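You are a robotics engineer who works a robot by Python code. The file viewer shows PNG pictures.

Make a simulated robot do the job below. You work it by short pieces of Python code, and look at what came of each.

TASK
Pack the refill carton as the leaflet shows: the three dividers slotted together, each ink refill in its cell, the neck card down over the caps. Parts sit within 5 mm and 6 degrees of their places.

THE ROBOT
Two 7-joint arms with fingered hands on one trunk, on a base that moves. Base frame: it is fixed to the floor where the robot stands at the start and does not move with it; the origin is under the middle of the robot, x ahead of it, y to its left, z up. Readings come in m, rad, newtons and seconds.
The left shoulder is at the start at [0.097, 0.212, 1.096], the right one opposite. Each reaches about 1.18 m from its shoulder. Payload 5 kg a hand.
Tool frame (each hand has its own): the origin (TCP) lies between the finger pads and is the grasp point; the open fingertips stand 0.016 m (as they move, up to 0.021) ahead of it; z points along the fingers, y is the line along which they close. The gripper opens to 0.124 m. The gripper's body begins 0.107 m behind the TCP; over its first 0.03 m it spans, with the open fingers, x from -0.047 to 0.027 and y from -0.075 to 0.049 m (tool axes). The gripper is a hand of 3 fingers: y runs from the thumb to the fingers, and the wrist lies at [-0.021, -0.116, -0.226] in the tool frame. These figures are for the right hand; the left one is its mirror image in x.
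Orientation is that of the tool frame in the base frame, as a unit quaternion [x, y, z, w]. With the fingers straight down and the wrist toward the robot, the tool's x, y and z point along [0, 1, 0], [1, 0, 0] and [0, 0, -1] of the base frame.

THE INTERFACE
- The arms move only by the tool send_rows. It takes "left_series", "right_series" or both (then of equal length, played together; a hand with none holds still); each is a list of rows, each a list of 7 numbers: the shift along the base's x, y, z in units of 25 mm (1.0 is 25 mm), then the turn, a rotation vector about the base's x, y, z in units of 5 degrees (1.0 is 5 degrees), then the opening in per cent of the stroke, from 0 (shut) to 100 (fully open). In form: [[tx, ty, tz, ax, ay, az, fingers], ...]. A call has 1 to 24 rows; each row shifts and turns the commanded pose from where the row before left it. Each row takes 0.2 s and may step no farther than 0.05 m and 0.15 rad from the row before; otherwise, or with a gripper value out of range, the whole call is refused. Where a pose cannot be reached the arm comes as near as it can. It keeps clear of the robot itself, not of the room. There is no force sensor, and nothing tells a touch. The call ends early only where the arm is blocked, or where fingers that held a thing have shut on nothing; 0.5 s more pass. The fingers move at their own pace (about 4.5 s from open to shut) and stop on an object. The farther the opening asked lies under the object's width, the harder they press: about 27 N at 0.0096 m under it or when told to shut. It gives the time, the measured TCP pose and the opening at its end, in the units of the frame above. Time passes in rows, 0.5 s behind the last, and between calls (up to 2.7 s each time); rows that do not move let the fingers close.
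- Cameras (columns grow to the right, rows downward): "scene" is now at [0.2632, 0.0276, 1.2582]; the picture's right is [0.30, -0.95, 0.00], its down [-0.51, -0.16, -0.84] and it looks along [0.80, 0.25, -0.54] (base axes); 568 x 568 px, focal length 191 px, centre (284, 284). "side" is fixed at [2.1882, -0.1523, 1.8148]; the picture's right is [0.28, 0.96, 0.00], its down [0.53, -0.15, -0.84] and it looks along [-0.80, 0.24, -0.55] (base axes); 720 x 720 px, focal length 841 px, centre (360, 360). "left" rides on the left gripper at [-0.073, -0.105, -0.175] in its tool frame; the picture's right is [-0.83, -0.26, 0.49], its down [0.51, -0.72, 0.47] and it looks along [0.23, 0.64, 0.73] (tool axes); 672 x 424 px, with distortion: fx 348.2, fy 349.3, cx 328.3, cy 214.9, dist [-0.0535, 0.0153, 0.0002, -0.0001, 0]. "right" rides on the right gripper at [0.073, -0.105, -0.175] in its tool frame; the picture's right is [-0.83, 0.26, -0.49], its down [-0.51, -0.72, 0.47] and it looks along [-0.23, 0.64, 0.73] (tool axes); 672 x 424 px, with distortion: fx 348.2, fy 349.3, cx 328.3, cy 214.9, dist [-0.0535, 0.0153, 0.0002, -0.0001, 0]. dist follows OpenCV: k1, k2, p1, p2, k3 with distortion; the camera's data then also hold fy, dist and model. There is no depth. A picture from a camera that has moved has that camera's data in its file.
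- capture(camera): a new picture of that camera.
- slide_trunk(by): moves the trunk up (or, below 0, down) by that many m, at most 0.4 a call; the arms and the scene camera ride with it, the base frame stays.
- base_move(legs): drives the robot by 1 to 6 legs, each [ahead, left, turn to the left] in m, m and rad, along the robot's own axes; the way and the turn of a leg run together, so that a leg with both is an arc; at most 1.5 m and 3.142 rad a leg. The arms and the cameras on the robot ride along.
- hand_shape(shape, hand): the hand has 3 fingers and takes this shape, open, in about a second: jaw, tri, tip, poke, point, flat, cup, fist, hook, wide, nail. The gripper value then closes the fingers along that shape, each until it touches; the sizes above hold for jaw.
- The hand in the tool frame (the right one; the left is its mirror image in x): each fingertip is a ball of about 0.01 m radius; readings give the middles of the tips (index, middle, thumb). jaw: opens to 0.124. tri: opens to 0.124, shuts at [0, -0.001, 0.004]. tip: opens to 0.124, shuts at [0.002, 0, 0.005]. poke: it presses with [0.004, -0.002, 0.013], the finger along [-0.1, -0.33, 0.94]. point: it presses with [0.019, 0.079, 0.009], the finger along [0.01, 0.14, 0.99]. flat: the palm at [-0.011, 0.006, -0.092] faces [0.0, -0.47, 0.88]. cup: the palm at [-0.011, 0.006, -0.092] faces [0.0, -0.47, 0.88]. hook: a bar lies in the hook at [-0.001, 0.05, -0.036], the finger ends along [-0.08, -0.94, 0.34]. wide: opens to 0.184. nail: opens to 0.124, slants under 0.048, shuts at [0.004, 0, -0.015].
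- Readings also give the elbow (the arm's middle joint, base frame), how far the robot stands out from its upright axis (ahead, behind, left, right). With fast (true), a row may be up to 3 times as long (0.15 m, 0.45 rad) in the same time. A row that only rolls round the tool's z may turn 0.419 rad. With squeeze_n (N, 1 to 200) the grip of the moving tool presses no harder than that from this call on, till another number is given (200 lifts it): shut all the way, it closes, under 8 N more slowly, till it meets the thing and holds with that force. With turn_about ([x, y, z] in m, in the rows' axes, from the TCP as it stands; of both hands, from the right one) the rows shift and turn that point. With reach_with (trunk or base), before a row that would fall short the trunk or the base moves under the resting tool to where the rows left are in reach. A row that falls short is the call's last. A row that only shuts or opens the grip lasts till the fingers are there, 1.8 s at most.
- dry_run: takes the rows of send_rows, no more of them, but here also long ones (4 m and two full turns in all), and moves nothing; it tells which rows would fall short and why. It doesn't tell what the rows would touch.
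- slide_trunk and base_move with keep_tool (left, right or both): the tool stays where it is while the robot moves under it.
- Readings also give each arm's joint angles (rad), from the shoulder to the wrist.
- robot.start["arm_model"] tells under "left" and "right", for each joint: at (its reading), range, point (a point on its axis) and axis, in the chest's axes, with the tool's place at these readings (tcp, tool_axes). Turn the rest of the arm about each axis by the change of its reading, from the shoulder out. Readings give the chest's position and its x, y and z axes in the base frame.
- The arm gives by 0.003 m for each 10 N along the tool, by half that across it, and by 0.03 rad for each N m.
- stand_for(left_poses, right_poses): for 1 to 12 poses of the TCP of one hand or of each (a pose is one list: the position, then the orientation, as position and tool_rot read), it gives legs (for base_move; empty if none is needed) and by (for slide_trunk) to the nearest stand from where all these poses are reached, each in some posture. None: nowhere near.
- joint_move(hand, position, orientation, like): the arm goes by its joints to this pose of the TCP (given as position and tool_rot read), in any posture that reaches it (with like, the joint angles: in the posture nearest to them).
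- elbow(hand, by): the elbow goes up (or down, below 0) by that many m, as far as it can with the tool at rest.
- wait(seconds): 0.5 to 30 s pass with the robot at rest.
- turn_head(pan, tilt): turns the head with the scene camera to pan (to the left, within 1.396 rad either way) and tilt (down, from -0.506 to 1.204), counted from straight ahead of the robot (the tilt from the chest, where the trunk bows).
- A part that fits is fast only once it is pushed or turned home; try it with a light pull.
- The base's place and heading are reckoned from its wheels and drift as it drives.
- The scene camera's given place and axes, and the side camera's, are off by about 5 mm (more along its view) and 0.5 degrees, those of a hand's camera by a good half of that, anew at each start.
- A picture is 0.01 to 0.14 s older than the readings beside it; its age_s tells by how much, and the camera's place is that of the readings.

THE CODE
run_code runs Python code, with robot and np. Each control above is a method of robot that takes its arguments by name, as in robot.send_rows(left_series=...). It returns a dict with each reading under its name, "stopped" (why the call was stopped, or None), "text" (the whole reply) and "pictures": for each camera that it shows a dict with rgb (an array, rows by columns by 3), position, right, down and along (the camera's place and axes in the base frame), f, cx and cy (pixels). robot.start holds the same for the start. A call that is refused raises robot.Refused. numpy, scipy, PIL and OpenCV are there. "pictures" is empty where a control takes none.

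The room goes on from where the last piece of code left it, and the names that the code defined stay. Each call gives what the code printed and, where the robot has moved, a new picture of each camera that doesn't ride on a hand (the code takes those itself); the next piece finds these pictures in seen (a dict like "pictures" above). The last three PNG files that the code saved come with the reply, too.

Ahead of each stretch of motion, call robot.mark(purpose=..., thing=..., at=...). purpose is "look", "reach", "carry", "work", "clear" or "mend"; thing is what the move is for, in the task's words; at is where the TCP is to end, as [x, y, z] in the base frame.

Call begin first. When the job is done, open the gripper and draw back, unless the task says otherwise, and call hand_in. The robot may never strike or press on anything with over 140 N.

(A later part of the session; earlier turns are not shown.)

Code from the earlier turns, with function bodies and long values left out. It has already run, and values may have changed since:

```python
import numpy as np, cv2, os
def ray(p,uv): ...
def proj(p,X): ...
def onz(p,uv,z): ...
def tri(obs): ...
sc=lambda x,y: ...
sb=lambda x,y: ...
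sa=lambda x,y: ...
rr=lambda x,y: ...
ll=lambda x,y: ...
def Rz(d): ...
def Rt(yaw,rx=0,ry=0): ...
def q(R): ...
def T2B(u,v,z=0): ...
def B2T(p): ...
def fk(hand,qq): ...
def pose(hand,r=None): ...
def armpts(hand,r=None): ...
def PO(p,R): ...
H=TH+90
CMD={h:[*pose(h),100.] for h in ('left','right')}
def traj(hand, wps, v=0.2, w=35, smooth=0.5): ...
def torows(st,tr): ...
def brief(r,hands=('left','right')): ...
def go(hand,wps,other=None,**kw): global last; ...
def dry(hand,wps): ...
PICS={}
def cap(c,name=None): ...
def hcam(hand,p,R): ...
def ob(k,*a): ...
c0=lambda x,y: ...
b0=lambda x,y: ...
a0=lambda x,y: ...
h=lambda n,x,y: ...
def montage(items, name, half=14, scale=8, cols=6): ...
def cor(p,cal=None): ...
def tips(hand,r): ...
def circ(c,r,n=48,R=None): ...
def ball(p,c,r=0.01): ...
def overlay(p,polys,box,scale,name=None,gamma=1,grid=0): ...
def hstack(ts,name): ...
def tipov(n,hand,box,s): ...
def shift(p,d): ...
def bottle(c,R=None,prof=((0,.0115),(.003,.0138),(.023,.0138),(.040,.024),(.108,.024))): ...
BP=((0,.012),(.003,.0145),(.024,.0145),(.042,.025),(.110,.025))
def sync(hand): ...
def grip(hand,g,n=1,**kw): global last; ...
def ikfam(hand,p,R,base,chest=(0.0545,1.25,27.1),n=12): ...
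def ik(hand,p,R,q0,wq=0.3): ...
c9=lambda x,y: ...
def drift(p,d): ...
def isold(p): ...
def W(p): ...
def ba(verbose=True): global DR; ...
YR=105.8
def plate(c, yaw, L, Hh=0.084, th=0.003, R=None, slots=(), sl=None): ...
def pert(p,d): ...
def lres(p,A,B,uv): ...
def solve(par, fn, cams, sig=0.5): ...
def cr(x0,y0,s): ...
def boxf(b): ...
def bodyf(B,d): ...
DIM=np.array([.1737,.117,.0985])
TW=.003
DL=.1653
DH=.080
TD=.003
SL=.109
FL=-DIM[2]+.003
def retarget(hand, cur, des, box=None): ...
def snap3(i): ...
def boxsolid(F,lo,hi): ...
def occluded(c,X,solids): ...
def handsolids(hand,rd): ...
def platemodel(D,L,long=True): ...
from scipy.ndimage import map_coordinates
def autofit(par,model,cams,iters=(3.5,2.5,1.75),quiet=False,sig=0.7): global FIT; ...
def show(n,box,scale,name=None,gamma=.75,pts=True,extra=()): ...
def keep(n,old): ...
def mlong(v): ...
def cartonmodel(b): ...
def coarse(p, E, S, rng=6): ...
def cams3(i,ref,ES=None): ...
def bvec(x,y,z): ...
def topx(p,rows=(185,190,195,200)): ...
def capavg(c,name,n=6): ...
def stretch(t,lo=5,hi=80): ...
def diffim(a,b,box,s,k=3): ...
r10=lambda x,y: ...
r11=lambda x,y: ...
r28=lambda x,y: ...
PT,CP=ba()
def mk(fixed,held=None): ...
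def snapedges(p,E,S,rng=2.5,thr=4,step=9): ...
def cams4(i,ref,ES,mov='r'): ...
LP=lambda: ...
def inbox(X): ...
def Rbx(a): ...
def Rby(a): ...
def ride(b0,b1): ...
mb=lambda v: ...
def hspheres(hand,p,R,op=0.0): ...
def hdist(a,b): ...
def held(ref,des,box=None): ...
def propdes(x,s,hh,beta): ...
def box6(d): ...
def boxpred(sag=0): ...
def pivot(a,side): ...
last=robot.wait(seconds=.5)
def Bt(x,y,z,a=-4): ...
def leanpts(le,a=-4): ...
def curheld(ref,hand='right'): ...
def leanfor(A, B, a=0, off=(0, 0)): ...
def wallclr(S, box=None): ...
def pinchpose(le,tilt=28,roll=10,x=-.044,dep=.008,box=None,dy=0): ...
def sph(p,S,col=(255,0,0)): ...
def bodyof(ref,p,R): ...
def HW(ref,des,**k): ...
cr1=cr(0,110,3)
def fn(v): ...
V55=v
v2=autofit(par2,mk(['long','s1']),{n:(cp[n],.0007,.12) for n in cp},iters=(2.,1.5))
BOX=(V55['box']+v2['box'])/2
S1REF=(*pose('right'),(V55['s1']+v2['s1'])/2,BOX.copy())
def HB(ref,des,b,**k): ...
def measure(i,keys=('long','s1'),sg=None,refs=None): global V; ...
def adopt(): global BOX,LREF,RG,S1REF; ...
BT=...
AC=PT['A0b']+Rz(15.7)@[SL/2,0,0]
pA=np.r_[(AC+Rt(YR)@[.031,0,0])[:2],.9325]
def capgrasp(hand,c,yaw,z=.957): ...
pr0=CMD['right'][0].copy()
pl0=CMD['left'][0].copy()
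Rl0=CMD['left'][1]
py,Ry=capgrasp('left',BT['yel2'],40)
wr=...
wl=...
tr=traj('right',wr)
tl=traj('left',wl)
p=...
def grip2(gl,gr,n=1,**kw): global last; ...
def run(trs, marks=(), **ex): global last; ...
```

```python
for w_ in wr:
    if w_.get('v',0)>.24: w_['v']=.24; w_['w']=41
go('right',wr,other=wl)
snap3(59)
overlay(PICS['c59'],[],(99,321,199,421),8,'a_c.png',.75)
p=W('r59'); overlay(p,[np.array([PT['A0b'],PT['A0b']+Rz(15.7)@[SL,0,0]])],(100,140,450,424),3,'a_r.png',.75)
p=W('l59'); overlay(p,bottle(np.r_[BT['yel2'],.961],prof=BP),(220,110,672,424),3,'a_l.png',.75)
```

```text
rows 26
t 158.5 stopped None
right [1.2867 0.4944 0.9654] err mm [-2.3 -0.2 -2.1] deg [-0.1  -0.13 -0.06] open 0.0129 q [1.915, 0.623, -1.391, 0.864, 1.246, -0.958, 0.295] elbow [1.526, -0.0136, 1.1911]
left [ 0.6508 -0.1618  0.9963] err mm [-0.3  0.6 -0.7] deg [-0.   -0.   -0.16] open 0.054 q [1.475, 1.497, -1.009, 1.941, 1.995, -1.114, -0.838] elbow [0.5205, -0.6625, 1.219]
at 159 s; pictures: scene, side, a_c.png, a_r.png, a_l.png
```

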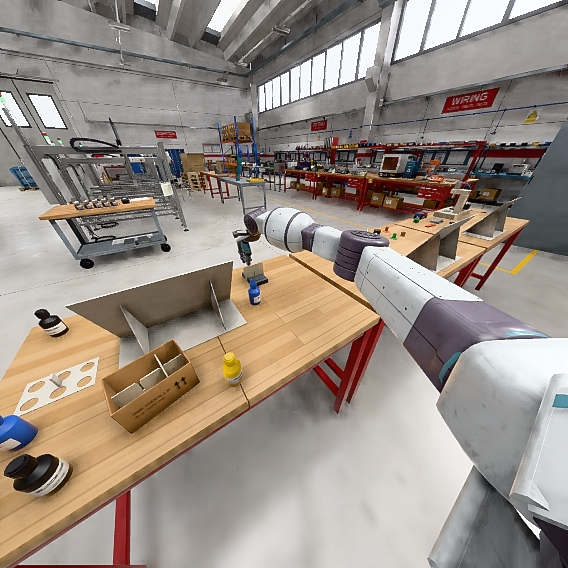

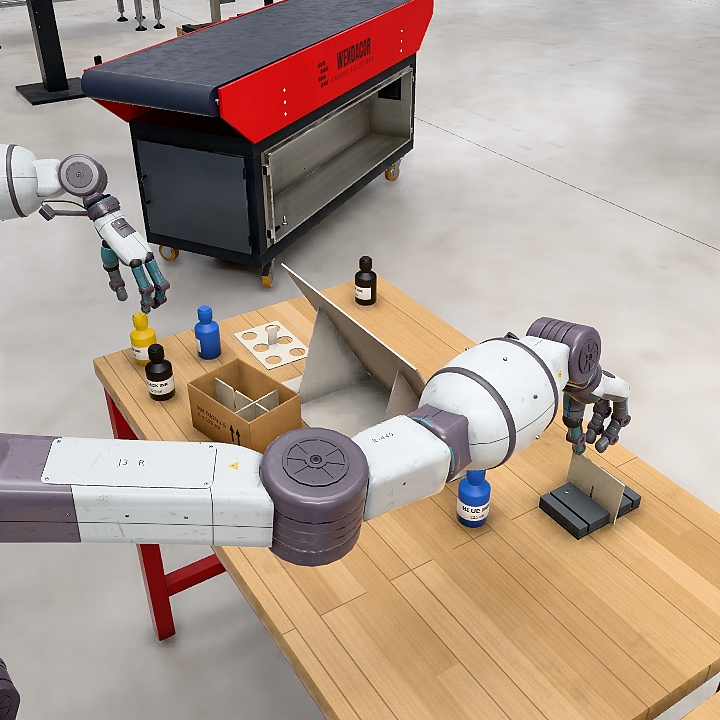

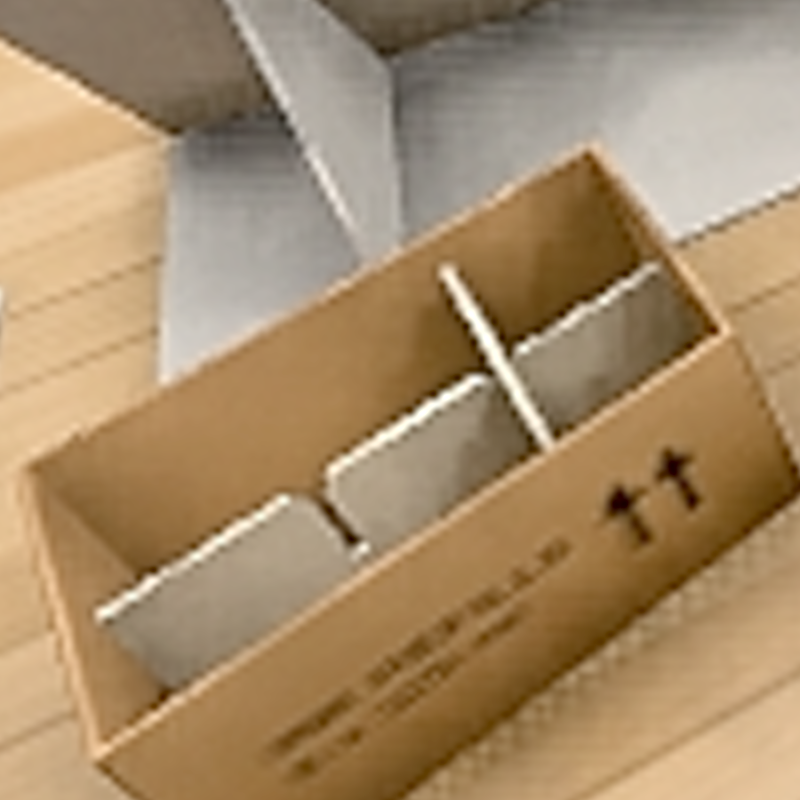

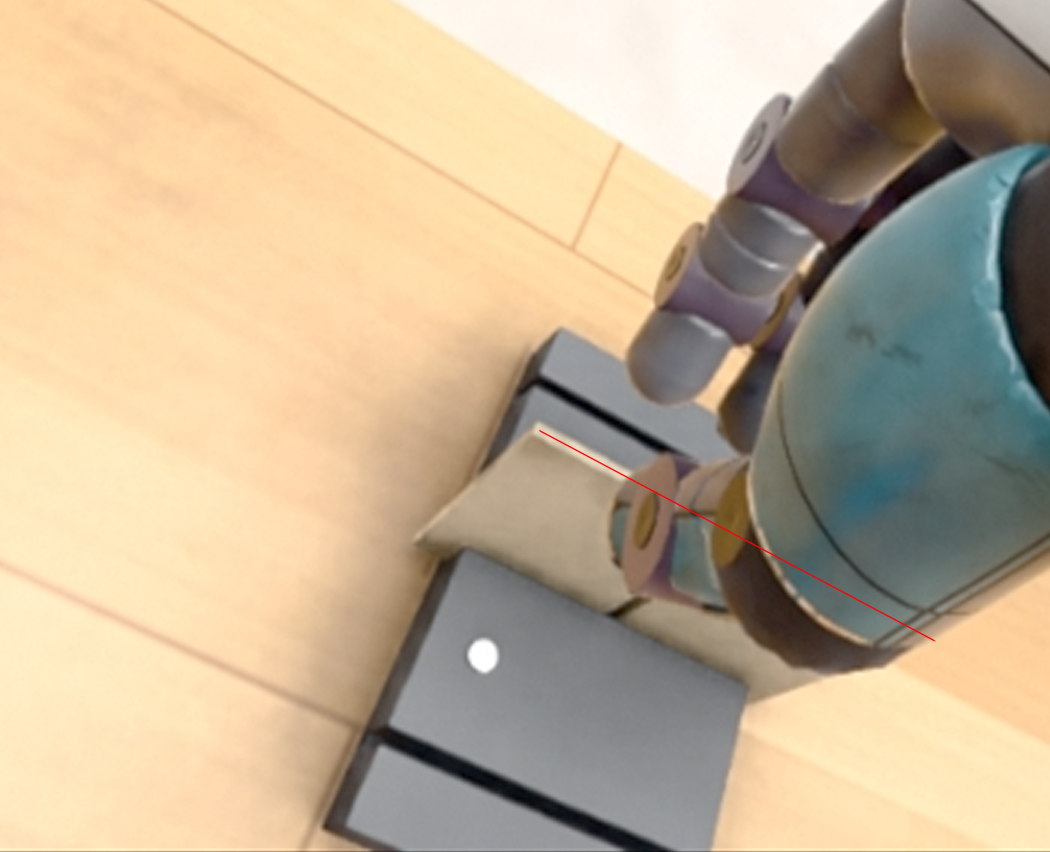

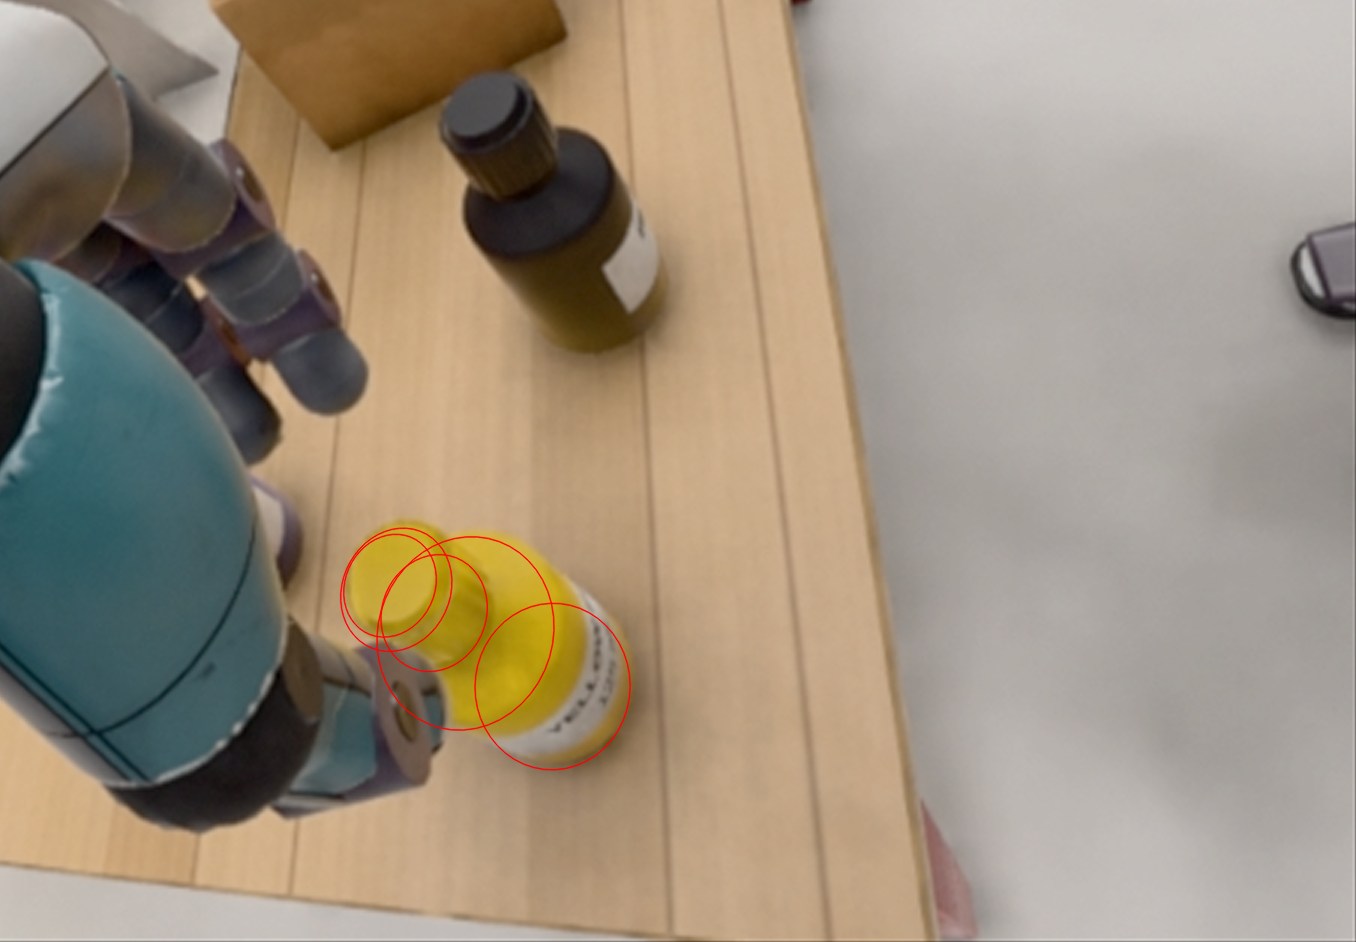

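```python
def silh(p,c,R=None,prof=None):
    prof=np.array(BP if prof is None else prof); R=np.eye(3) if R is None else R
    ds=np.unique(np.r_[prof[:,0],np.arange(0,prof[-1,0],.003)]); rs=np.interp(ds,prof[:,0],prof[:,1]); t=np.linspace(0,2*np.pi,120,endpoint=False)
    rings=[np.array(c)-R[:,2]*d+r*(np.outer(np.cos(t),R[:,0])+np.outer(np.sin(t),R[:,1])) for d,r in zip(ds,rs)]
    U=[proj(p,x) for x in rings]; al=np.concatenate(U); o=al.min(0)-4; k=6; sz=((al.max(0)+4-o)*k).astype(int); m=np.zeros(sz[::-1],np.uint8)
    for a,b in zip(U,U[1:]): cv2.fillConvexPoly(m,cv2.convexHull(((np.r_[a,b]-o)*k).round().astype(np.int32)),255)
    ct=max(cv2.findContours(m,cv2.RETR_EXTERNAL,cv2.CHAIN_APPROX_NONE)[0],key=len)[:,0]/k+o; n=len(ct); ii=np.linspace(0,n,90,endpoint=False).astype(int)
    d=ct[(ii+6)%n]-ct[ii-6]; d/=np.linalg.norm(d,axis=1)[:,None]; X=np.concatenate(rings)
    j=np.array([np.argmin(np.linalg.norm(al-u,axis=1)) for u in ct[ii]])
    return X[j],np.c_[-d[:,1],d[:,0]],ct
def fitbottle(p,c,rng=.006,z=.961):
    c=np.r_[c[0],c[1],z]; X,N,_=silh(p,c); rd=p['read']
    S=[('s',s[:3],s[3]+.002) for h in('left','right') for s in hspheres(h,*pose(h,rd),rd[h+'_opening']) if np.linalg.norm(s[:3]-p['position'])>.075]
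    uv=proj(p,X); Hh,Ww=p['rgb'].shape[:2]; ok=~occluded(p['position'],X,S)&(uv[:,0]>8)&(uv[:,0]<Ww-8)&(uv[:,1]>8)&(uv[:,1]<Hh-8); X,N=X[ok],N[ok]
    im=cv2.GaussianBlur(p['rgb'].astype(np.float32),(0,0),0.7); gx=cv2.Sobel(im,cv2.CV_32F,1,0)/8; gy=cv2.Sobel(im,cv2.CV_32F,0,1)/8
    def sc(d):
        U=proj(p,X+[d[0],d[1],0]); co=[U[:,1]-.5,U[:,0]-.5]
        return np.sqrt(np.sqrt(sum((map_coordinates(gx[...,k],co,order=1)*N[:,0]+map_coordinates(gy[...,k],co,order=1)*N[:,1])**2 for k in range(3)))).mean()
    g=np.arange(-rng,rng+1e-6,.0007); b=max(((x,y) for x in g for y in g),key=sc); g=np.arange(-.0006,.00061,.0002); b=max(((b[0]+x,b[1]+y) for x in g for y in g),key=sc)
    print('shift mm',(np.array(b)*1000).round(1),'score',sc(b).round(2),'n',len(X)); return c[:2]+b
def showb(p,cs,name,z=.961,m=25,sc=None,extra=()):
    L=[silh(p,np.r_[c[0],c[1],z])[2] for c in cs]; al=np.concatenate(L); lo=(al.min(0)-m).astype(int); hi=(al.max(0)+m).astype(int)
    return overlay(p,[l[i:i+14] for l in L for i in range(0,len(l)-14,40)]+list(extra),(*lo,*hi),sc or 700/max(hi-lo),name,.8)
p=W('l59'); cy=fitbottle(p,BT['yel2']); cb=fitbottle(p,BT['black1']); showb(p,[cy,cb],'a_l.png')
p=W('r59'); c5=cr(100,140,3)
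X=onz(p,c5(537,428),.9383); X2=onz(p,c5(630,473),.9383); print(X-PT['A0b'],np.degrees(np.arctan2(*(X2-X)[1::-1])),onz(p,c5(416,540),.8583)-X)
print('first short in tool frame', (S1REF[1].T@(bodyf(boxf(S1REF[3]),S1REF[2])(-SL/2,0,DH)-S1REF[0])))
print('A in tool frame at grasp',Rt(YR).T@(X-pA))
```

```text
shift mm [ 2.6 -0.6] score 3.72 n 69
shift mm [ 0.8 -1.8] score 5.37 n 90
[-0.0008  0.      0.    ] 18.293479569728582 [ 0.0015 -0.0046 -0.08  ]
first short in tool frame [ 0.0235 -0.0018 -0.0053]
A in tool frame at grasp [ 0.0242  0.0003 -0.0058]
at 159 s; pictures: a_l.png
```

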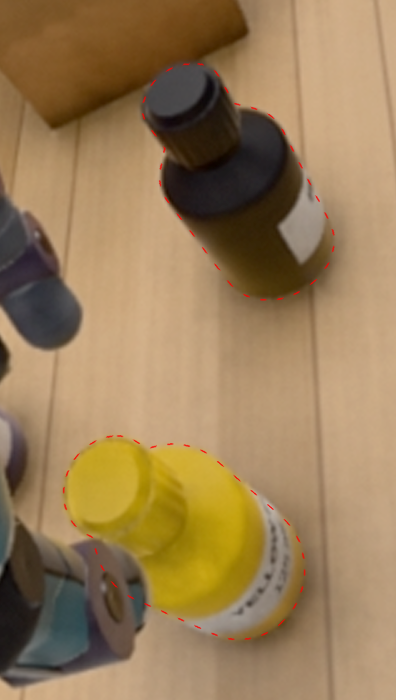

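```python
BT['yel2']=tuple(cy); BT['black1']=tuple(cb)
pA2=pA+Rt(YR)@[.0005,.0012,0]; py,Ry=capgrasp('left',cy,40,.9575)
robot.mark(purpose='reach',thing='short divider and yellow refill',at=pA2.tolist())
go('right',[dict(p=pA2+[.001,0,.001],v=.05)],other=[dict(p=py,g=34,v=.06)],smooth=.3)
grip2(0,0,squeeze_n=14)
snap3(60)
overlay(PICS['r60'],[],(100,140,450,424),3,'a_r.png',.75)
overlay(PICS['l60'],[],(220,110,672,424),3,'a_l.png',.75)
```

```text
rows 5
t 160.8 stopped None
right [1.2897 0.4956 0.9329] err mm [ 0.5 -0.1 -0.6] deg [ 0.03 -0.23 -0.06] open 0.0129 q [1.883, 0.616, -1.408, 0.846, 1.248, -0.911, 0.295] elbow [1.523, -0.0162, 1.1787]
left [ 0.6547 -0.1628  0.9573] err mm [ 1.   0.2 -0.2] deg [-0.   -0.   -0.16] open 0.044 q [1.419, 1.491, -1.037, 1.941, 1.974, -1.044, -0.869] elbow [0.5198, -0.661, 1.2133]
t 163.3 stopped None
left [ 0.6559 -0.163   0.9577] err mm [ 2.2 -0.   0.2] deg [-0.   -0.   -0.16] open 0.0225 q [1.419, 1.491, -1.037, 1.943, 1.972, -1.042, -0.867] elbow [0.5189, -0.6647, 1.2133]
right [1.2894 0.4959 0.9323] err mm [ 0.2  0.2 -1.2] deg [ 0.02 -0.11 -0.06] open 0.0 q [1.881, 0.616, -1.408, 0.846, 1.25, -0.909, 0.295] elbow [1.5253, -0.0127, 1.1788]
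[[-0.008, 0.0167, 0.0043], [0.0164, 0.0191, 0.0046], [-0.0012, -0.0235, 0.003]] [[0.0078, 0.0077, 0.005], [-0.0154, 0.0081, 0.0058], [0.0, -0.0102, 0.0026]]
at 163 s; pictures: scene, side, a_r.png, a_l.png
```

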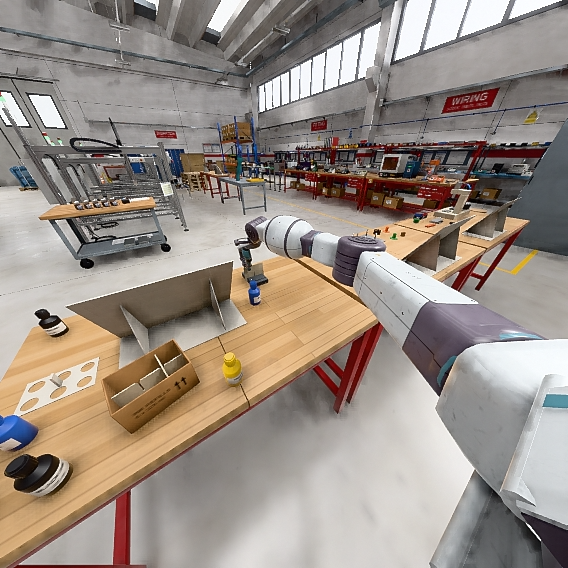

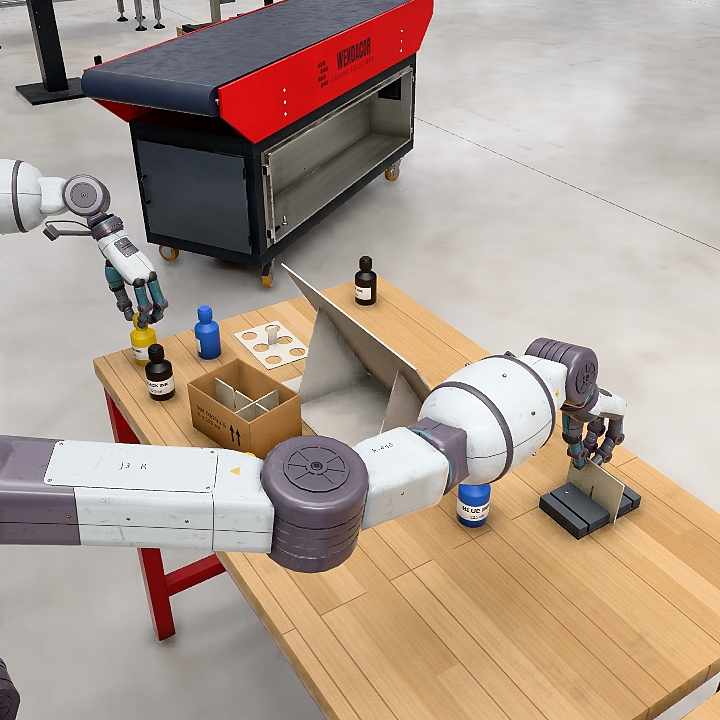

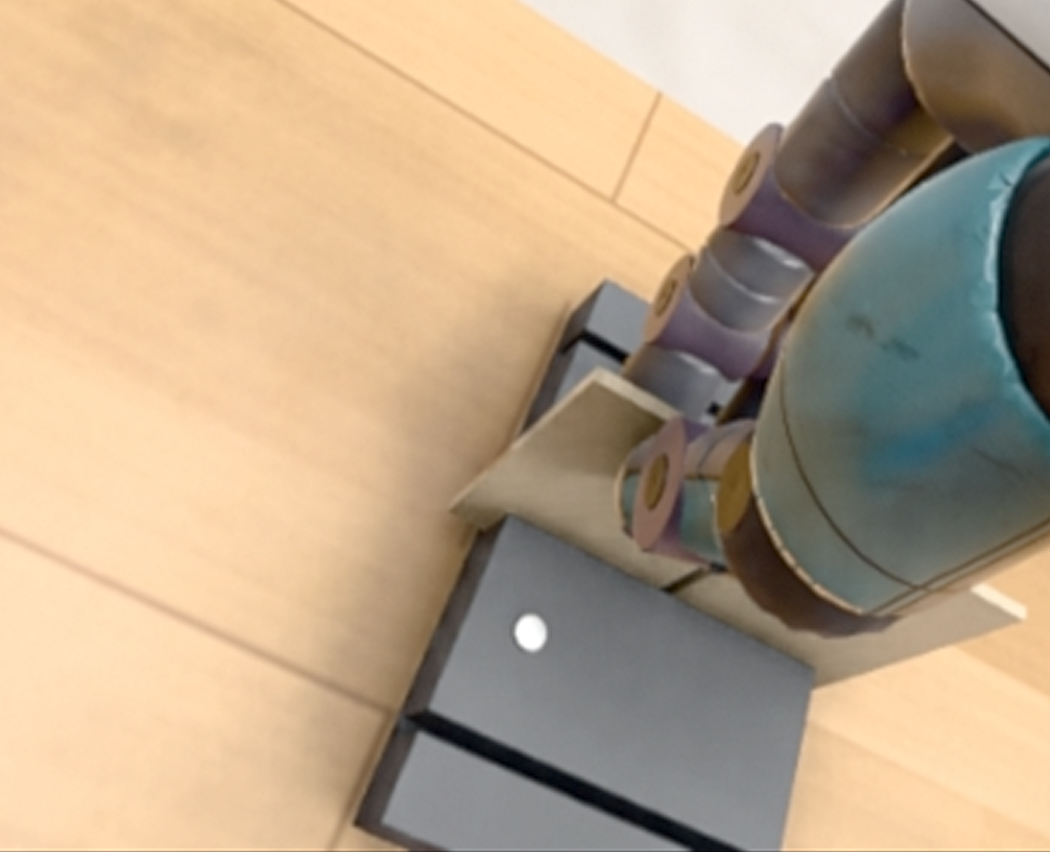

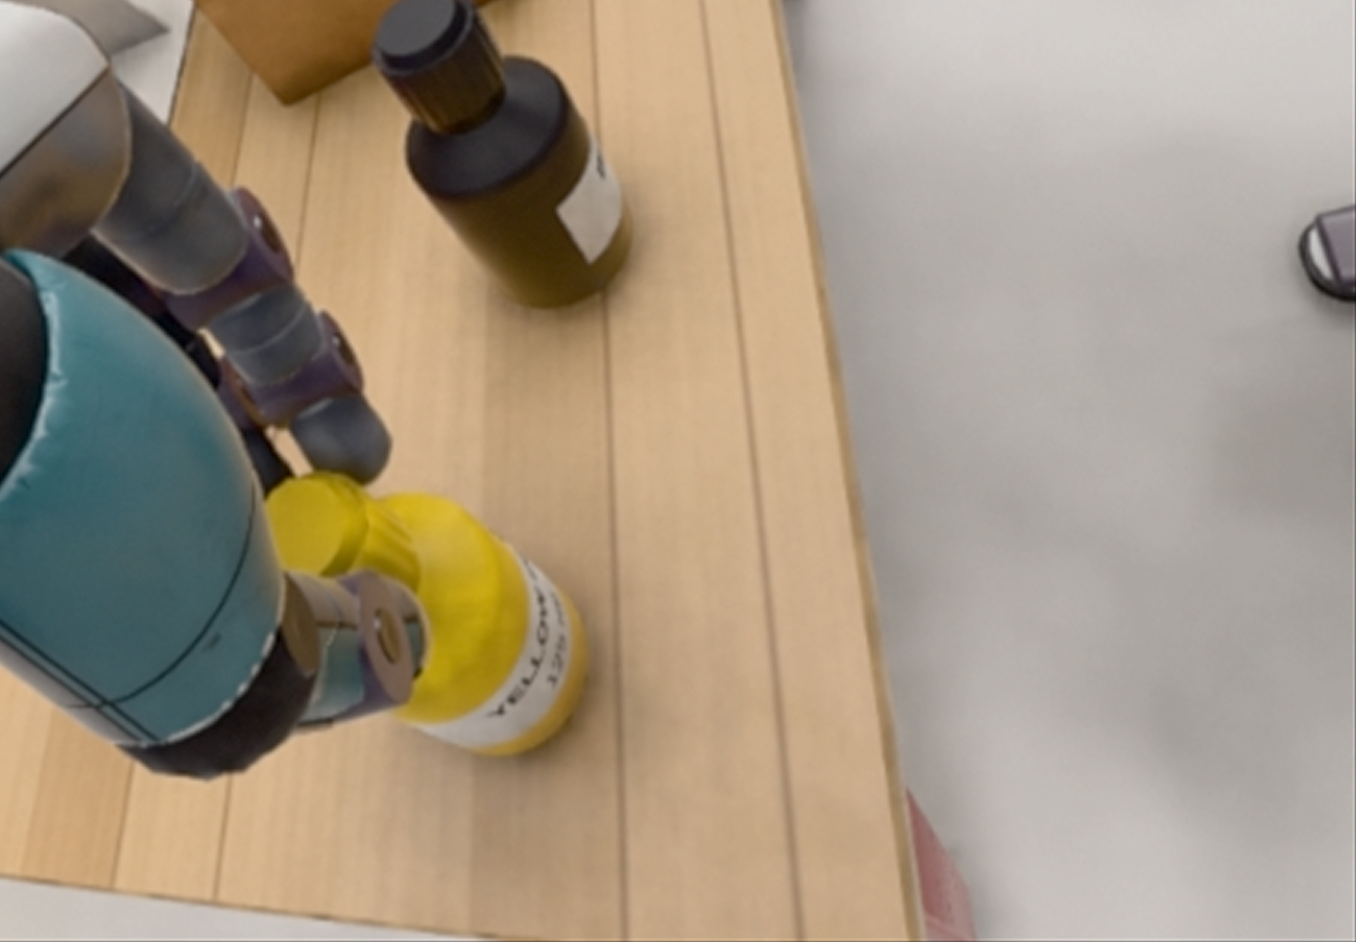

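```python
S1REF=(*pose('right',PICS['r55']['read']),(V55['s1']+v2['s1'])/2,(V55['box']+v2['box'])/2)
pr0=CMD['right'][0].copy(); pl0=CMD['left'][0].copy()
hov=HW(S1REF,[-.0285,0,.008,0,0,90],v=.1)
wr=[dict(p=pr0+Rt(YR)@[0,.002,-.04],v=.06),dict(p=pr0+Rz(H)@[-.05,0,.125],v=.2),dict(p=T2B(.85,.19,1.075),R=Rt(140),v=.24,w=41),dict(p=T2B(.74,.13,1.07),R=Rt(163),v=.24,w=41),dict(p=hov['p']+bvec(.05,0,.025),R=hov['R'],v=.24,w=41),hov]
pw=BOX[:3]+bvec(-.185,.03,.125)
wl=[dict(t=1.5),dict(p=pl0+[0,0,.03],v=.06),dict(p=pl0+[.006,.004,.122],v=.12),dict(p=pw,R=Rt(15),v=.1)]
dry('right',wr); dry('left',wl)
tr=traj('right',wr); tl=traj('left',wl); print(len(tr),len(tl))
def leafclr(S):
    U=np.array([B2T(s[:3]) for s in S]); return (np.linalg.norm(U-np.clip(U,[.31,.267,.85],[.73,.55,1.115]),axis=1)-S[:,3]).min().round(3)
for (p,R,g) in tr[::2]:
    D=bodyf(boxf(BOX),bodyof(S1REF,p,R)); S=np.r_[hspheres('right',p,R,0),[np.r_[D(x,0,z),0] for x in(-SL/2,SL/2) for z in(0,DH)]]
    print(B2T(p).round(3),leafclr(S),ik('right',p,R,last['right_joint angles']))
for z in(.008,-.04,FL):
    S=hspheres('right',*held(S1REF,[-.0285,0,z,0,0,90]),0); print(hdist(hspheres('left',pw,Rt(15),.025),S),wallclr(S))
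```

```text
every row is in reach
right fingertips at the last pose, as now bent (base frame): [[0.94, -0.056, 1.032], [0.93, -0.035, 1.033], [0.953, -0.041, 1.033]]
every row is in reach
left fingertips at the last pose, as now bent (base frame): [[0.798, -0.073, 1.071], [0.793, -0.049, 1.07], [0.757, -0.076, 1.072]]
27 24
[0.872 0.548 0.936] 0.035 (array([ 1.89,  0.62, -1.41,  0.84,  1.25, -0.91,  0.29]), np.float64(0.0), array([ 0.96, -0.01,  1.18]), array([0.89, 0.43, 1.16]))
[0.872 0.549 0.954] 0.04 (array([ 1.91,  0.62, -1.41,  0.85,  1.26, -0.93,  0.29]), np.float64(0.0), array([ 0.96, -0.01,  1.19]), array([0.89, 0.43, 1.18]))
[0.872 0.539 0.989] 0.059 (array([ 1.94,  0.65, -1.41,  0.92,  1.25, -0.98,  0.32]), np.float64(0.0), array([ 0.97, -0.01,  1.21]), array([0.89, 0.42, 1.21]))
[0.871 0.495 1.045] 0.105 (array([ 2.  ,  0.77, -1.41,  1.13,  1.25, -1.07,  0.39]), np.float64(0.0), array([ 1.02, -0.04,  1.23]), array([0.89, 0.38, 1.27]))
[0.866 0.412 1.063] 0.108 (array([ 2.01,  0.95, -1.41,  1.43,  1.31, -1.09,  0.36]), np.float64(0.0), array([ 1.08, -0.1 ,  1.23]), array([0.91, 0.3 , 1.29]))
[0.859 0.317 1.068] 0.097 (array([ 2.01,  1.12, -1.41,  1.69,  1.42, -1.07,  0.26]), np.float64(0.0), array([ 1.12, -0.17,  1.24]), array([0.92, 0.22, 1.29]))
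[0.85  0.225 1.073] 0.087 (array([ 2.01,  1.28, -1.41,  1.9 ,  1.54, -1.06,  0.11]), np.float64(0.0), array([ 1.16, -0.24,  1.24]), array([0.93, 0.14, 1.3 ]))
[0.8   0.163 1.073] 0.071 (array([ 2.02,  1.31, -1.41,  2.04,  1.65, -1.05, -0.05]), np.float64(0.0), array([ 1.16, -0.26,  1.24]), array([0.9 , 0.09, 1.3 ]))
[0.717 0.134 1.069] 0.063 (array([ 2.01,  1.22, -1.41,  2.1 ,  1.74, -1.05, -0.18]), np.float64(0.0), array([ 1.14, -0.21,  1.24]), array([0.83, 0.09, 1.29]))
[0.624 0.133 1.067] 0.051 (array([ 2.  ,  1.04, -1.41,  2.07,  1.79, -1.04, -0.3 ]), np.float64(0.0), array([ 1.1 , -0.14,  1.23]), array([0.75, 0.12, 1.29]))
[0.529 0.135 1.064] 0.047 (array([ 1.99,  0.84, -1.41,  1.99,  1.85, -1.04, -0.43]), np.float64(0.0), array([ 1.04, -0.07,  1.23]), array([0.66, 0.15, 1.28]))
[0.446 0.135 1.059] 0.048 (array([ 1.98,  0.66, -1.41,  1.89,  1.89, -1.06, -0.56]), np.float64(0.0), array([ 0.97, -0.01,  1.22]), array([0.57, 0.17, 1.28]))
[0.404 0.128 1.044] 0.055 (array([ 1.95,  0.58, -1.41,  1.87,  1.85, -1.05, -0.54]), np.float64(0.0), array([0.94, 0.01, 1.21]), array([0.53, 0.17, 1.26]))
[0.39  0.125 1.037] 0.058 (array([ 1.94,  0.56, -1.41,  1.86,  1.82, -1.04, -0.52]), np.float64(0.0), array([0.93, 0.01, 1.2 ]), array([0.52, 0.16, 1.25]))
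(np.float64(0.061), 2, 3) [ 72.5  97.2  82.2 117.1]
(np.float64(0.07), 2, 3) [26.6 66.9 44.9 85.4]
(np.float64(0.088), 2, 7) [ 3.5 55.6  6.5 57.1]
at 163 s; pictures: scene, side
```

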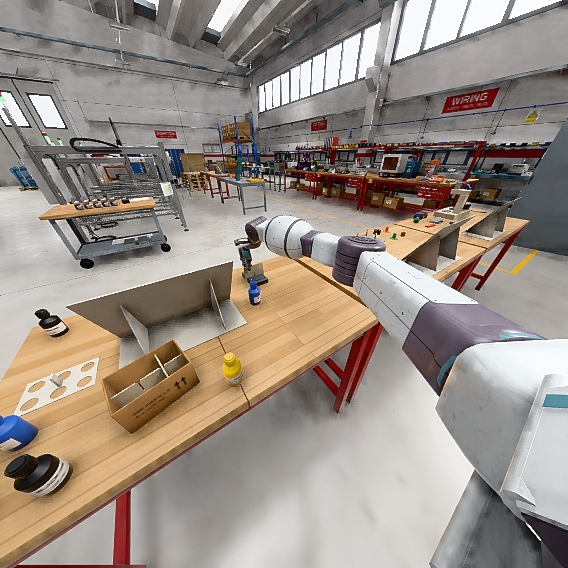

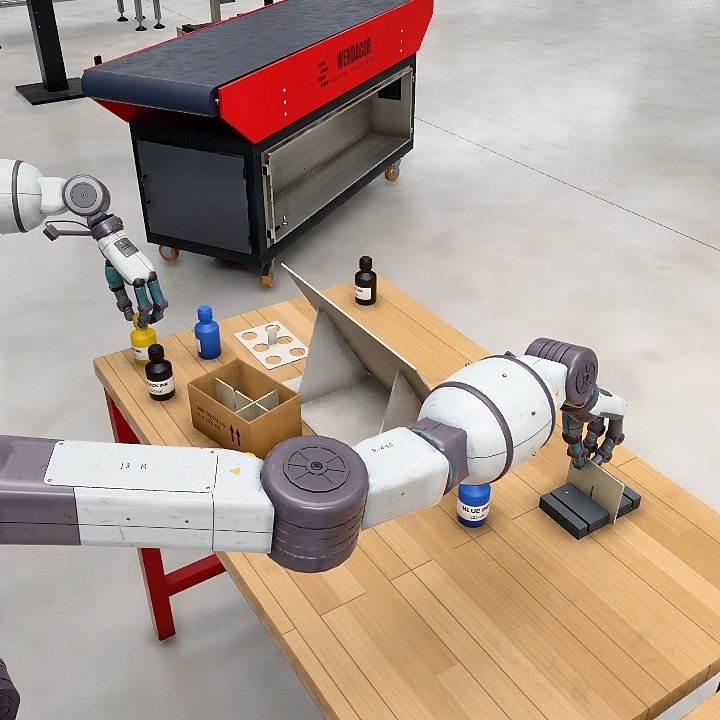

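```python
wr[0]['v']=.09; wr[1]['v']=.24; wr[-1]['v']=.14
print(len(traj('right',wr,smooth=.4)))
robot.mark(purpose='carry',thing='short divider',at=held(S1REF,[-.0285,0,FL,0,0,90])[0].tolist())
go('right',wr,other=wl,smooth=.4)
for c,n in(('right','r'),('left','l'),('scene','c'),('side','s')): capavg(c,n+'61',4)
overlay(PICS['l61'],[],(220,20,672,334),3,'a_l.png',.7)
overlay(PICS['c61'],[],(89,311,209,441),8,'a_c.png',.75)
overlay(PICS['r61'],[],(0,110,452,424),3,'a_r.png',.7)
```

```text
24
rows 24
t 168.6 stopped None
right [ 0.9433 -0.0465  1.0358] err mm [-1.4 -1.6 -0.9] deg [ 0.09 -0.42  0.04] open 0.0 q [1.908, 0.546, -1.368, 1.866, 1.791, -1.077, -0.501] elbow [1.4895, -0.0047, 1.1896]
left [ 0.7773 -0.0695  1.0741] err mm [-1.  -1.6 -1.1] deg [ 0.2  -0.3  -0.05] open 0.0219 q [1.7, 1.107, -1.0, 1.841, 1.993, -1.443, -0.876] elbow [0.5283, -0.4867, 1.1764]
at 169 s; pictures: scene, side, a_l.png, a_c.png, a_r.png
```

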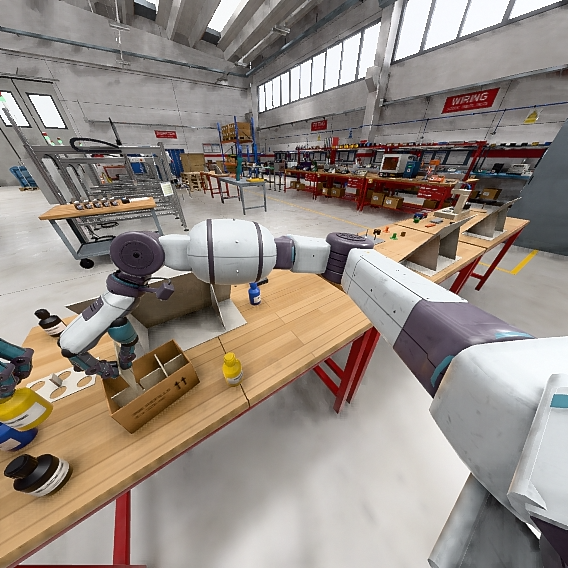

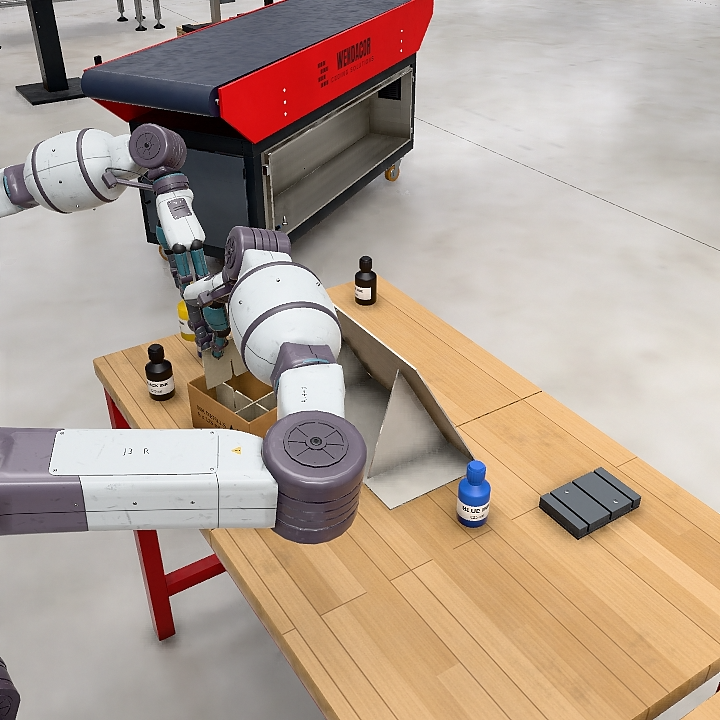

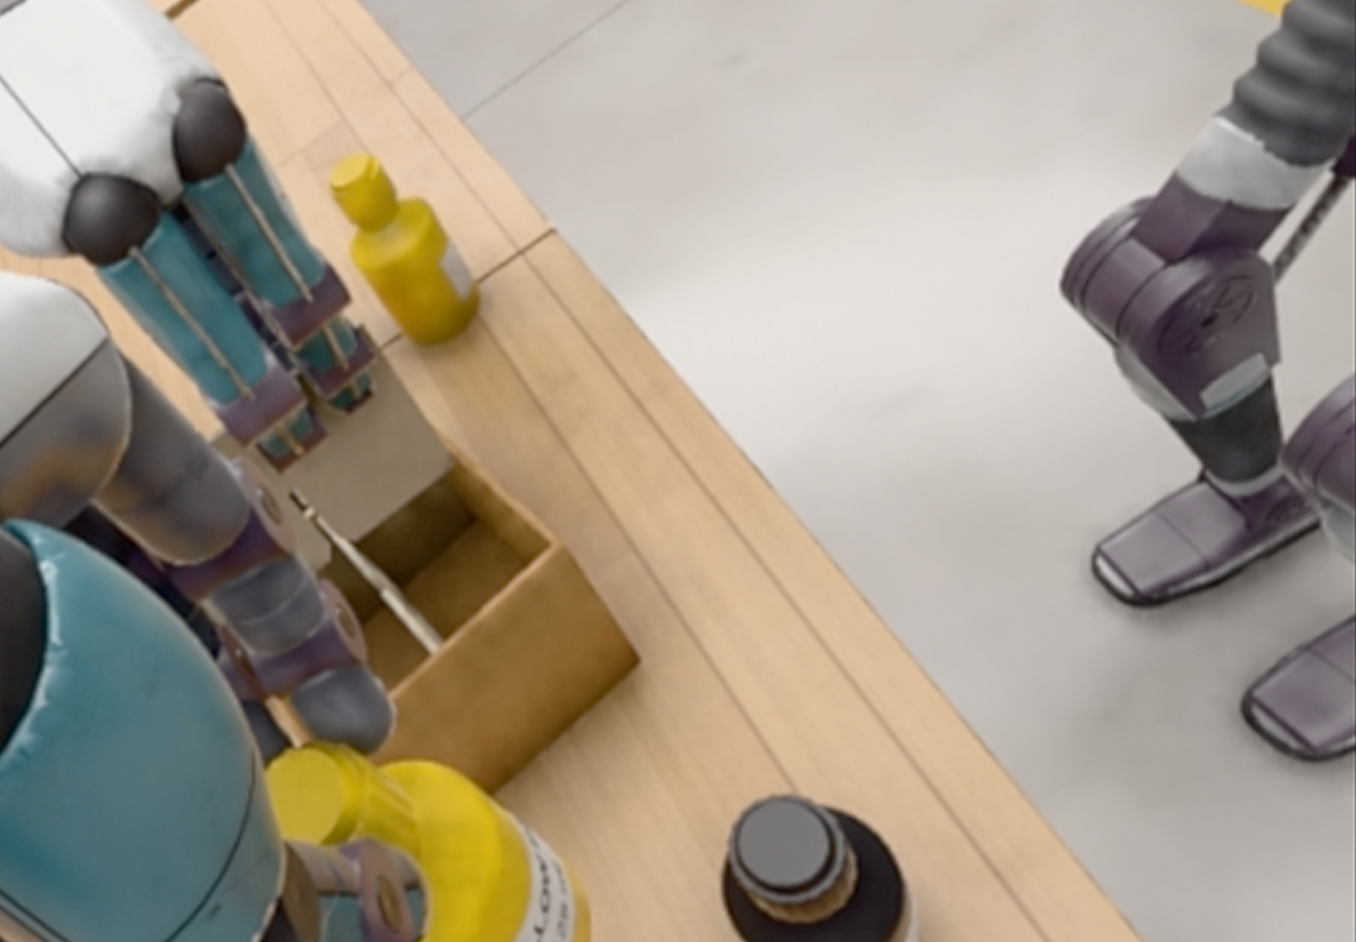

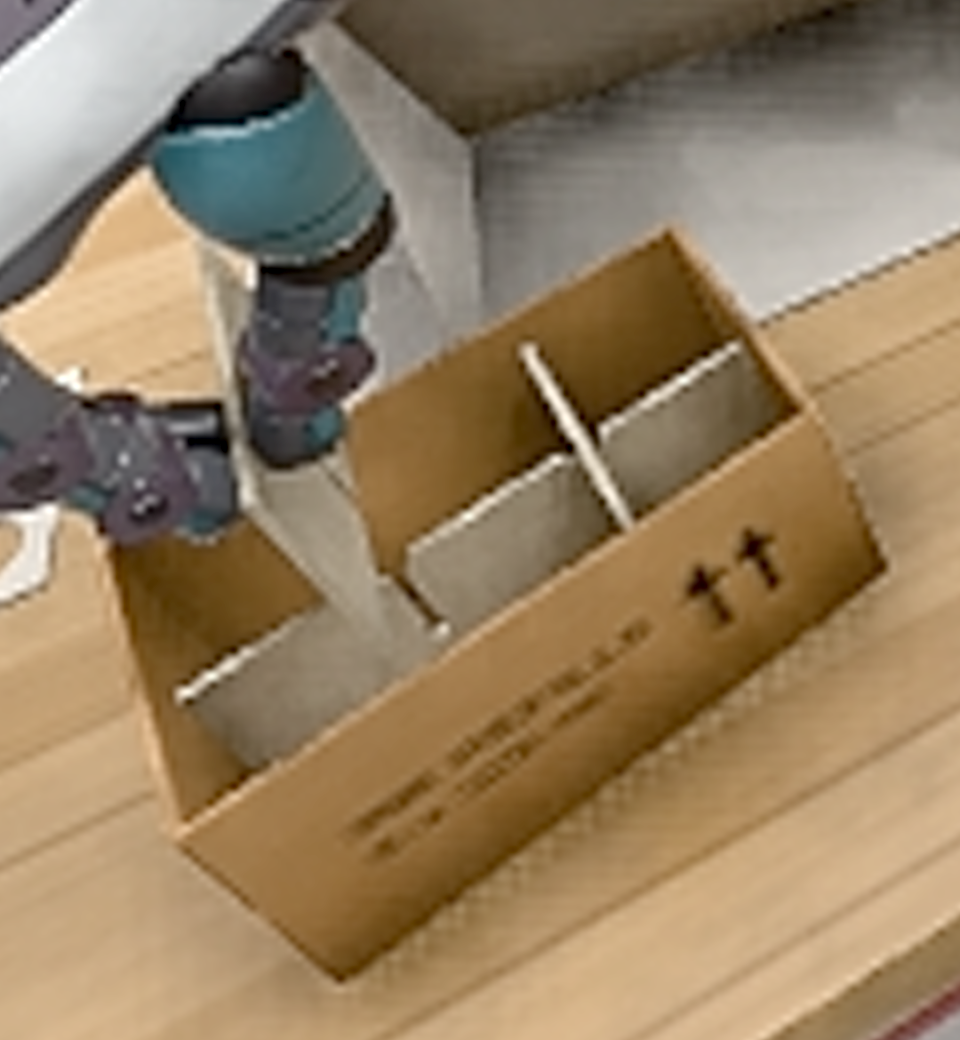

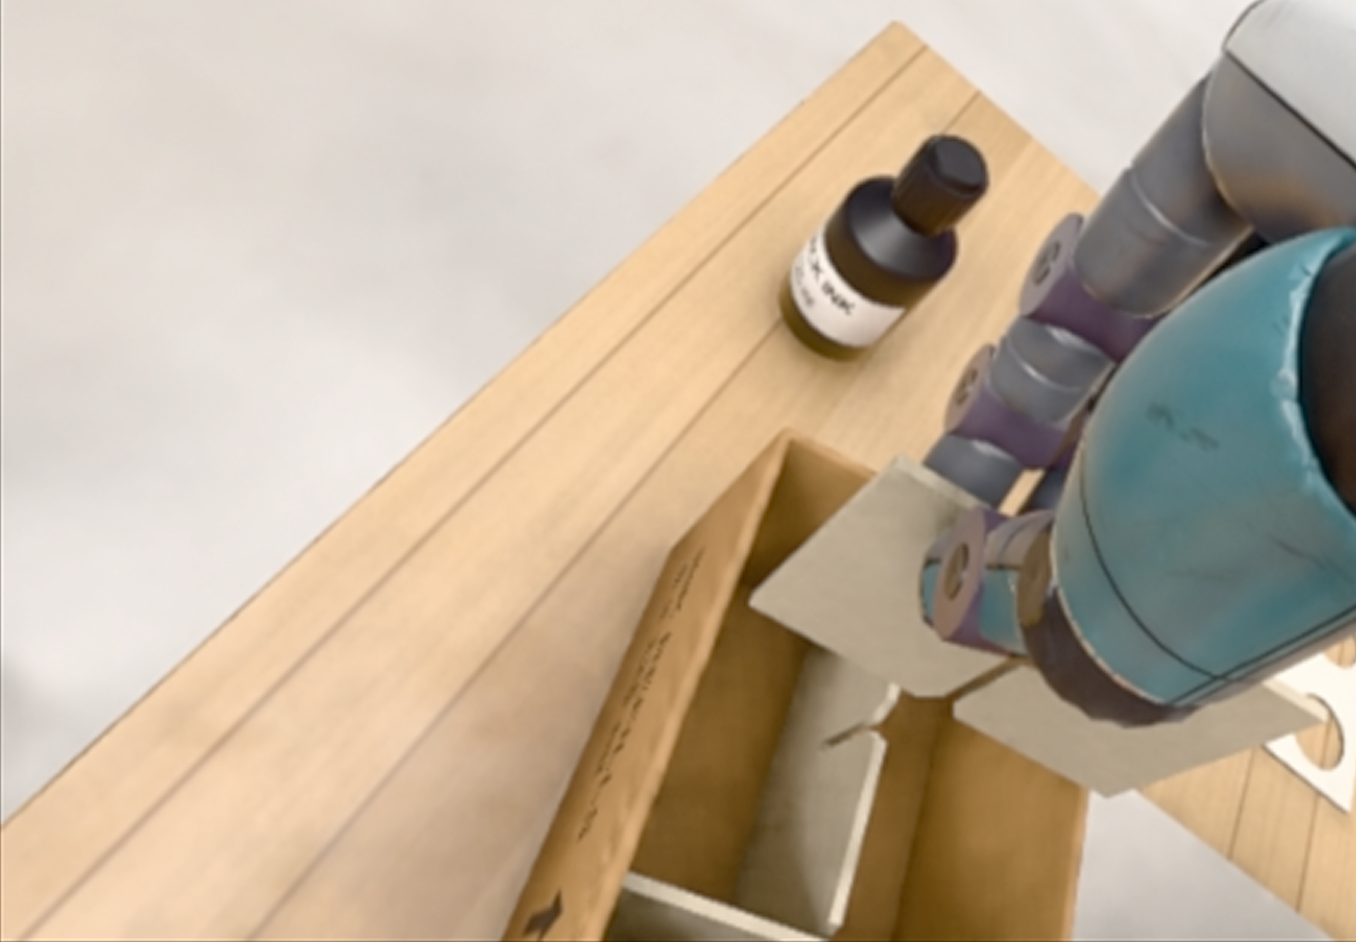

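```python
cl2=cr(220,20,3); cc2=cr(89,311,8)
def fn(v):
    C=boxf(v['box']); D=bodyf(C,v['s1']); G=bodyf(C,v['long']); F=bodyf(C,v['s0']); l=SL/2;e=TD/2
    A,Wd,Hh=DIM/[2,2,1]; a=A-TW; w=Wd-TW; L=DL/2
    return [('l',C(-a,-w,0),cl2(553,543)),('l',C(-A,-Wd,-Hh),cl2(642,660)),('l',(C(-a,-w,0),C(-a,w,0)),cl2(460,626)),('l',(C(-A,-Wd,-Hh),C(-A,Wd,-Hh)),cl2(500,788)),
     ('l',D(-l,e,0),cl2(457,463)),('l',D(-.006,e,0),cl2(353,544)),('l',D(.006,e,0),cl2(330,562)),('l',(D(-l,e,0),D(-l,e,DH)),cl2(385,361)),('l',(G(-L,0,DH),G(0,0,DH)),cl2(437,643)),('l',(G(-L,0,DH),G(0,0,DH)),cl2(355,557)),
     ('r',C(-a,-w,0),cr1(787,438)),('r',C(-A,-Wd,-Hh),cr1(671,548)),('r',(C(-A,Wd,0),C(A,Wd,0)),cr1(1083,860)),('r',(C(-a,-w,0),C(a,-w,0)),cr1(607,925)),('r',(C(-A,-Wd,-Hh),C(A,-Wd,-Hh)),cr1(508,925)),
     ('r',G(-.0225,e,DH),cr1(886,742)),('r',G(.0225,e,DH),cr1(842,926)),('r',G(.0225,-e,DH),cr1(828,921)),('r',G(-.0285,-e,.04),cr1(822,747)),
     ('r',(F(-l,e,DH),F(l,e,DH)),cr1(635,872)),('r',(F(-l,e,DH),F(l,e,DH)),cr1(815,935)),
     ('r',D(-l,e,DH),cr1(898,453)),('r',D(l,-e,DH),cr1(1322,722)),('r',D(l,-e,0),cr1(1108,797)),('r',D(-l,-e,0),cr1(748,603)),('r',D(.006,-e,0),cr1(953,716)),
     ('c',C(A,Wd,0),cc2(671,221)),('c',C(-A,-Wd,0),cc2(174,838)),('c',C(A,-Wd,0),cc2(813,411)),('c',C(A,-Wd,-Hh),cc2(890,570)),('c',C(-A,-Wd,-Hh),cc2(340,986)),('c',G(L,0,DH),cc2(742,347)),('c',G(-L,0,DH),cc2(178,697)),('c',F(l,0,DH),cc2(526,346)),('c',D(-l,0,DH),cc2(247,500)),('c',(D(-l,-e,0),D(l,-e,0)),cc2(364,530))]
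par=dict(box=(BOX,np.r_[.004,.004,.0007,1.]),long=(np.r_[0,0,FL,0,0,0],np.r_[.001,.001,.0005,.5,.1,1.5]),s0=(np.r_[.0285,0,FL,0,0,90],np.r_[.001,.001,.002,.5,.5,2]),s1=(bodyof(S1REF,*pose('right')),np.r_[.005,.005,.005,3,3,3]))
v,cp=solve(par,fn,dict(l=(W('l61'),.002,.3),r=(W('r61'),.0005,.15),c=(W('c61'),.003,.2)))
V61=v;CP61=cp
par2={k:(v[k],par[k][1]) for k in par}
V=autofit(par2,mk(['long','s0','s1']),{n:(cp[n],.0007,.12) for n in cp},iters=(2.,1.5))
show('l',(270,110,470,310),5,'a_l.png'); show('r',(150,220,450,424),4,'a_r.png')
```

```text
rms 0.43 [(8, 'l', [1.3]), (22, 'r', [1.2, -0.1])]
box [ 0.9575 -0.0055  0.9506 29.4856] +- [0.0009 0.0009 0.0006 0.2077]
long [ 0.0007  0.0006 -0.0953  0.1509  0.0402  0.3787] +- [0.0004 0.0006 0.0005 0.4233 0.103  0.5139]
s0 [ 0.0287  0.0001 -0.0951  0.0815 -0.0105 89.6761] +- [0.0007 0.001  0.0015 0.4311 0.4981 0.5274]
s1 [-0.0269  0.0017  0.0107 -0.1136 -1.7357 84.2724] +- [0.0004 0.0003 0.0006 0.2805 0.2529 0.2845]
@l [ 0.8  0.  -1.1] [ 0.03  0.04 -0.13]
@r [-0.1  0.1 -0. ] [-0.14  0.01 -0.06]
@c [ 2.1 -1.3 -2. ] [ 0.05 -0.12  0.1 ]
n {'l': 46, 'r': 85, 'c': 64} med 0.12
box [957.4  -5.7 950.8] [29.13] +- [0.7 0.6 0.5] [0.17]
long [  1.    0.6 -95.2] [0.05 0.04 0.  ] +- [0.8 0.4 0.4] [0.25 0.1  0.36]
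s0 [ 29.    0.4 -94.3] [ 0.12  0.02 90.22] +- [0.6 0.8 1. ] [0.42 0.49 0.56]
s1 [-26.6   1.3  11.2] [-0.37 -1.64 84.71] +- [0.3 0.3 0.5] [0.31 0.33 0.25]
@l [0.2 0.2 0.1] [ 0.04 -0.05  0.01]
@r [-0.1 -0.3 -0.2] [0.05 0.05 0.04]
@c [-0.1  0.2 -0.1] [ 0.02  0.04 -0.01]
at 169 s; pictures: a_l.png, a_r.png
```

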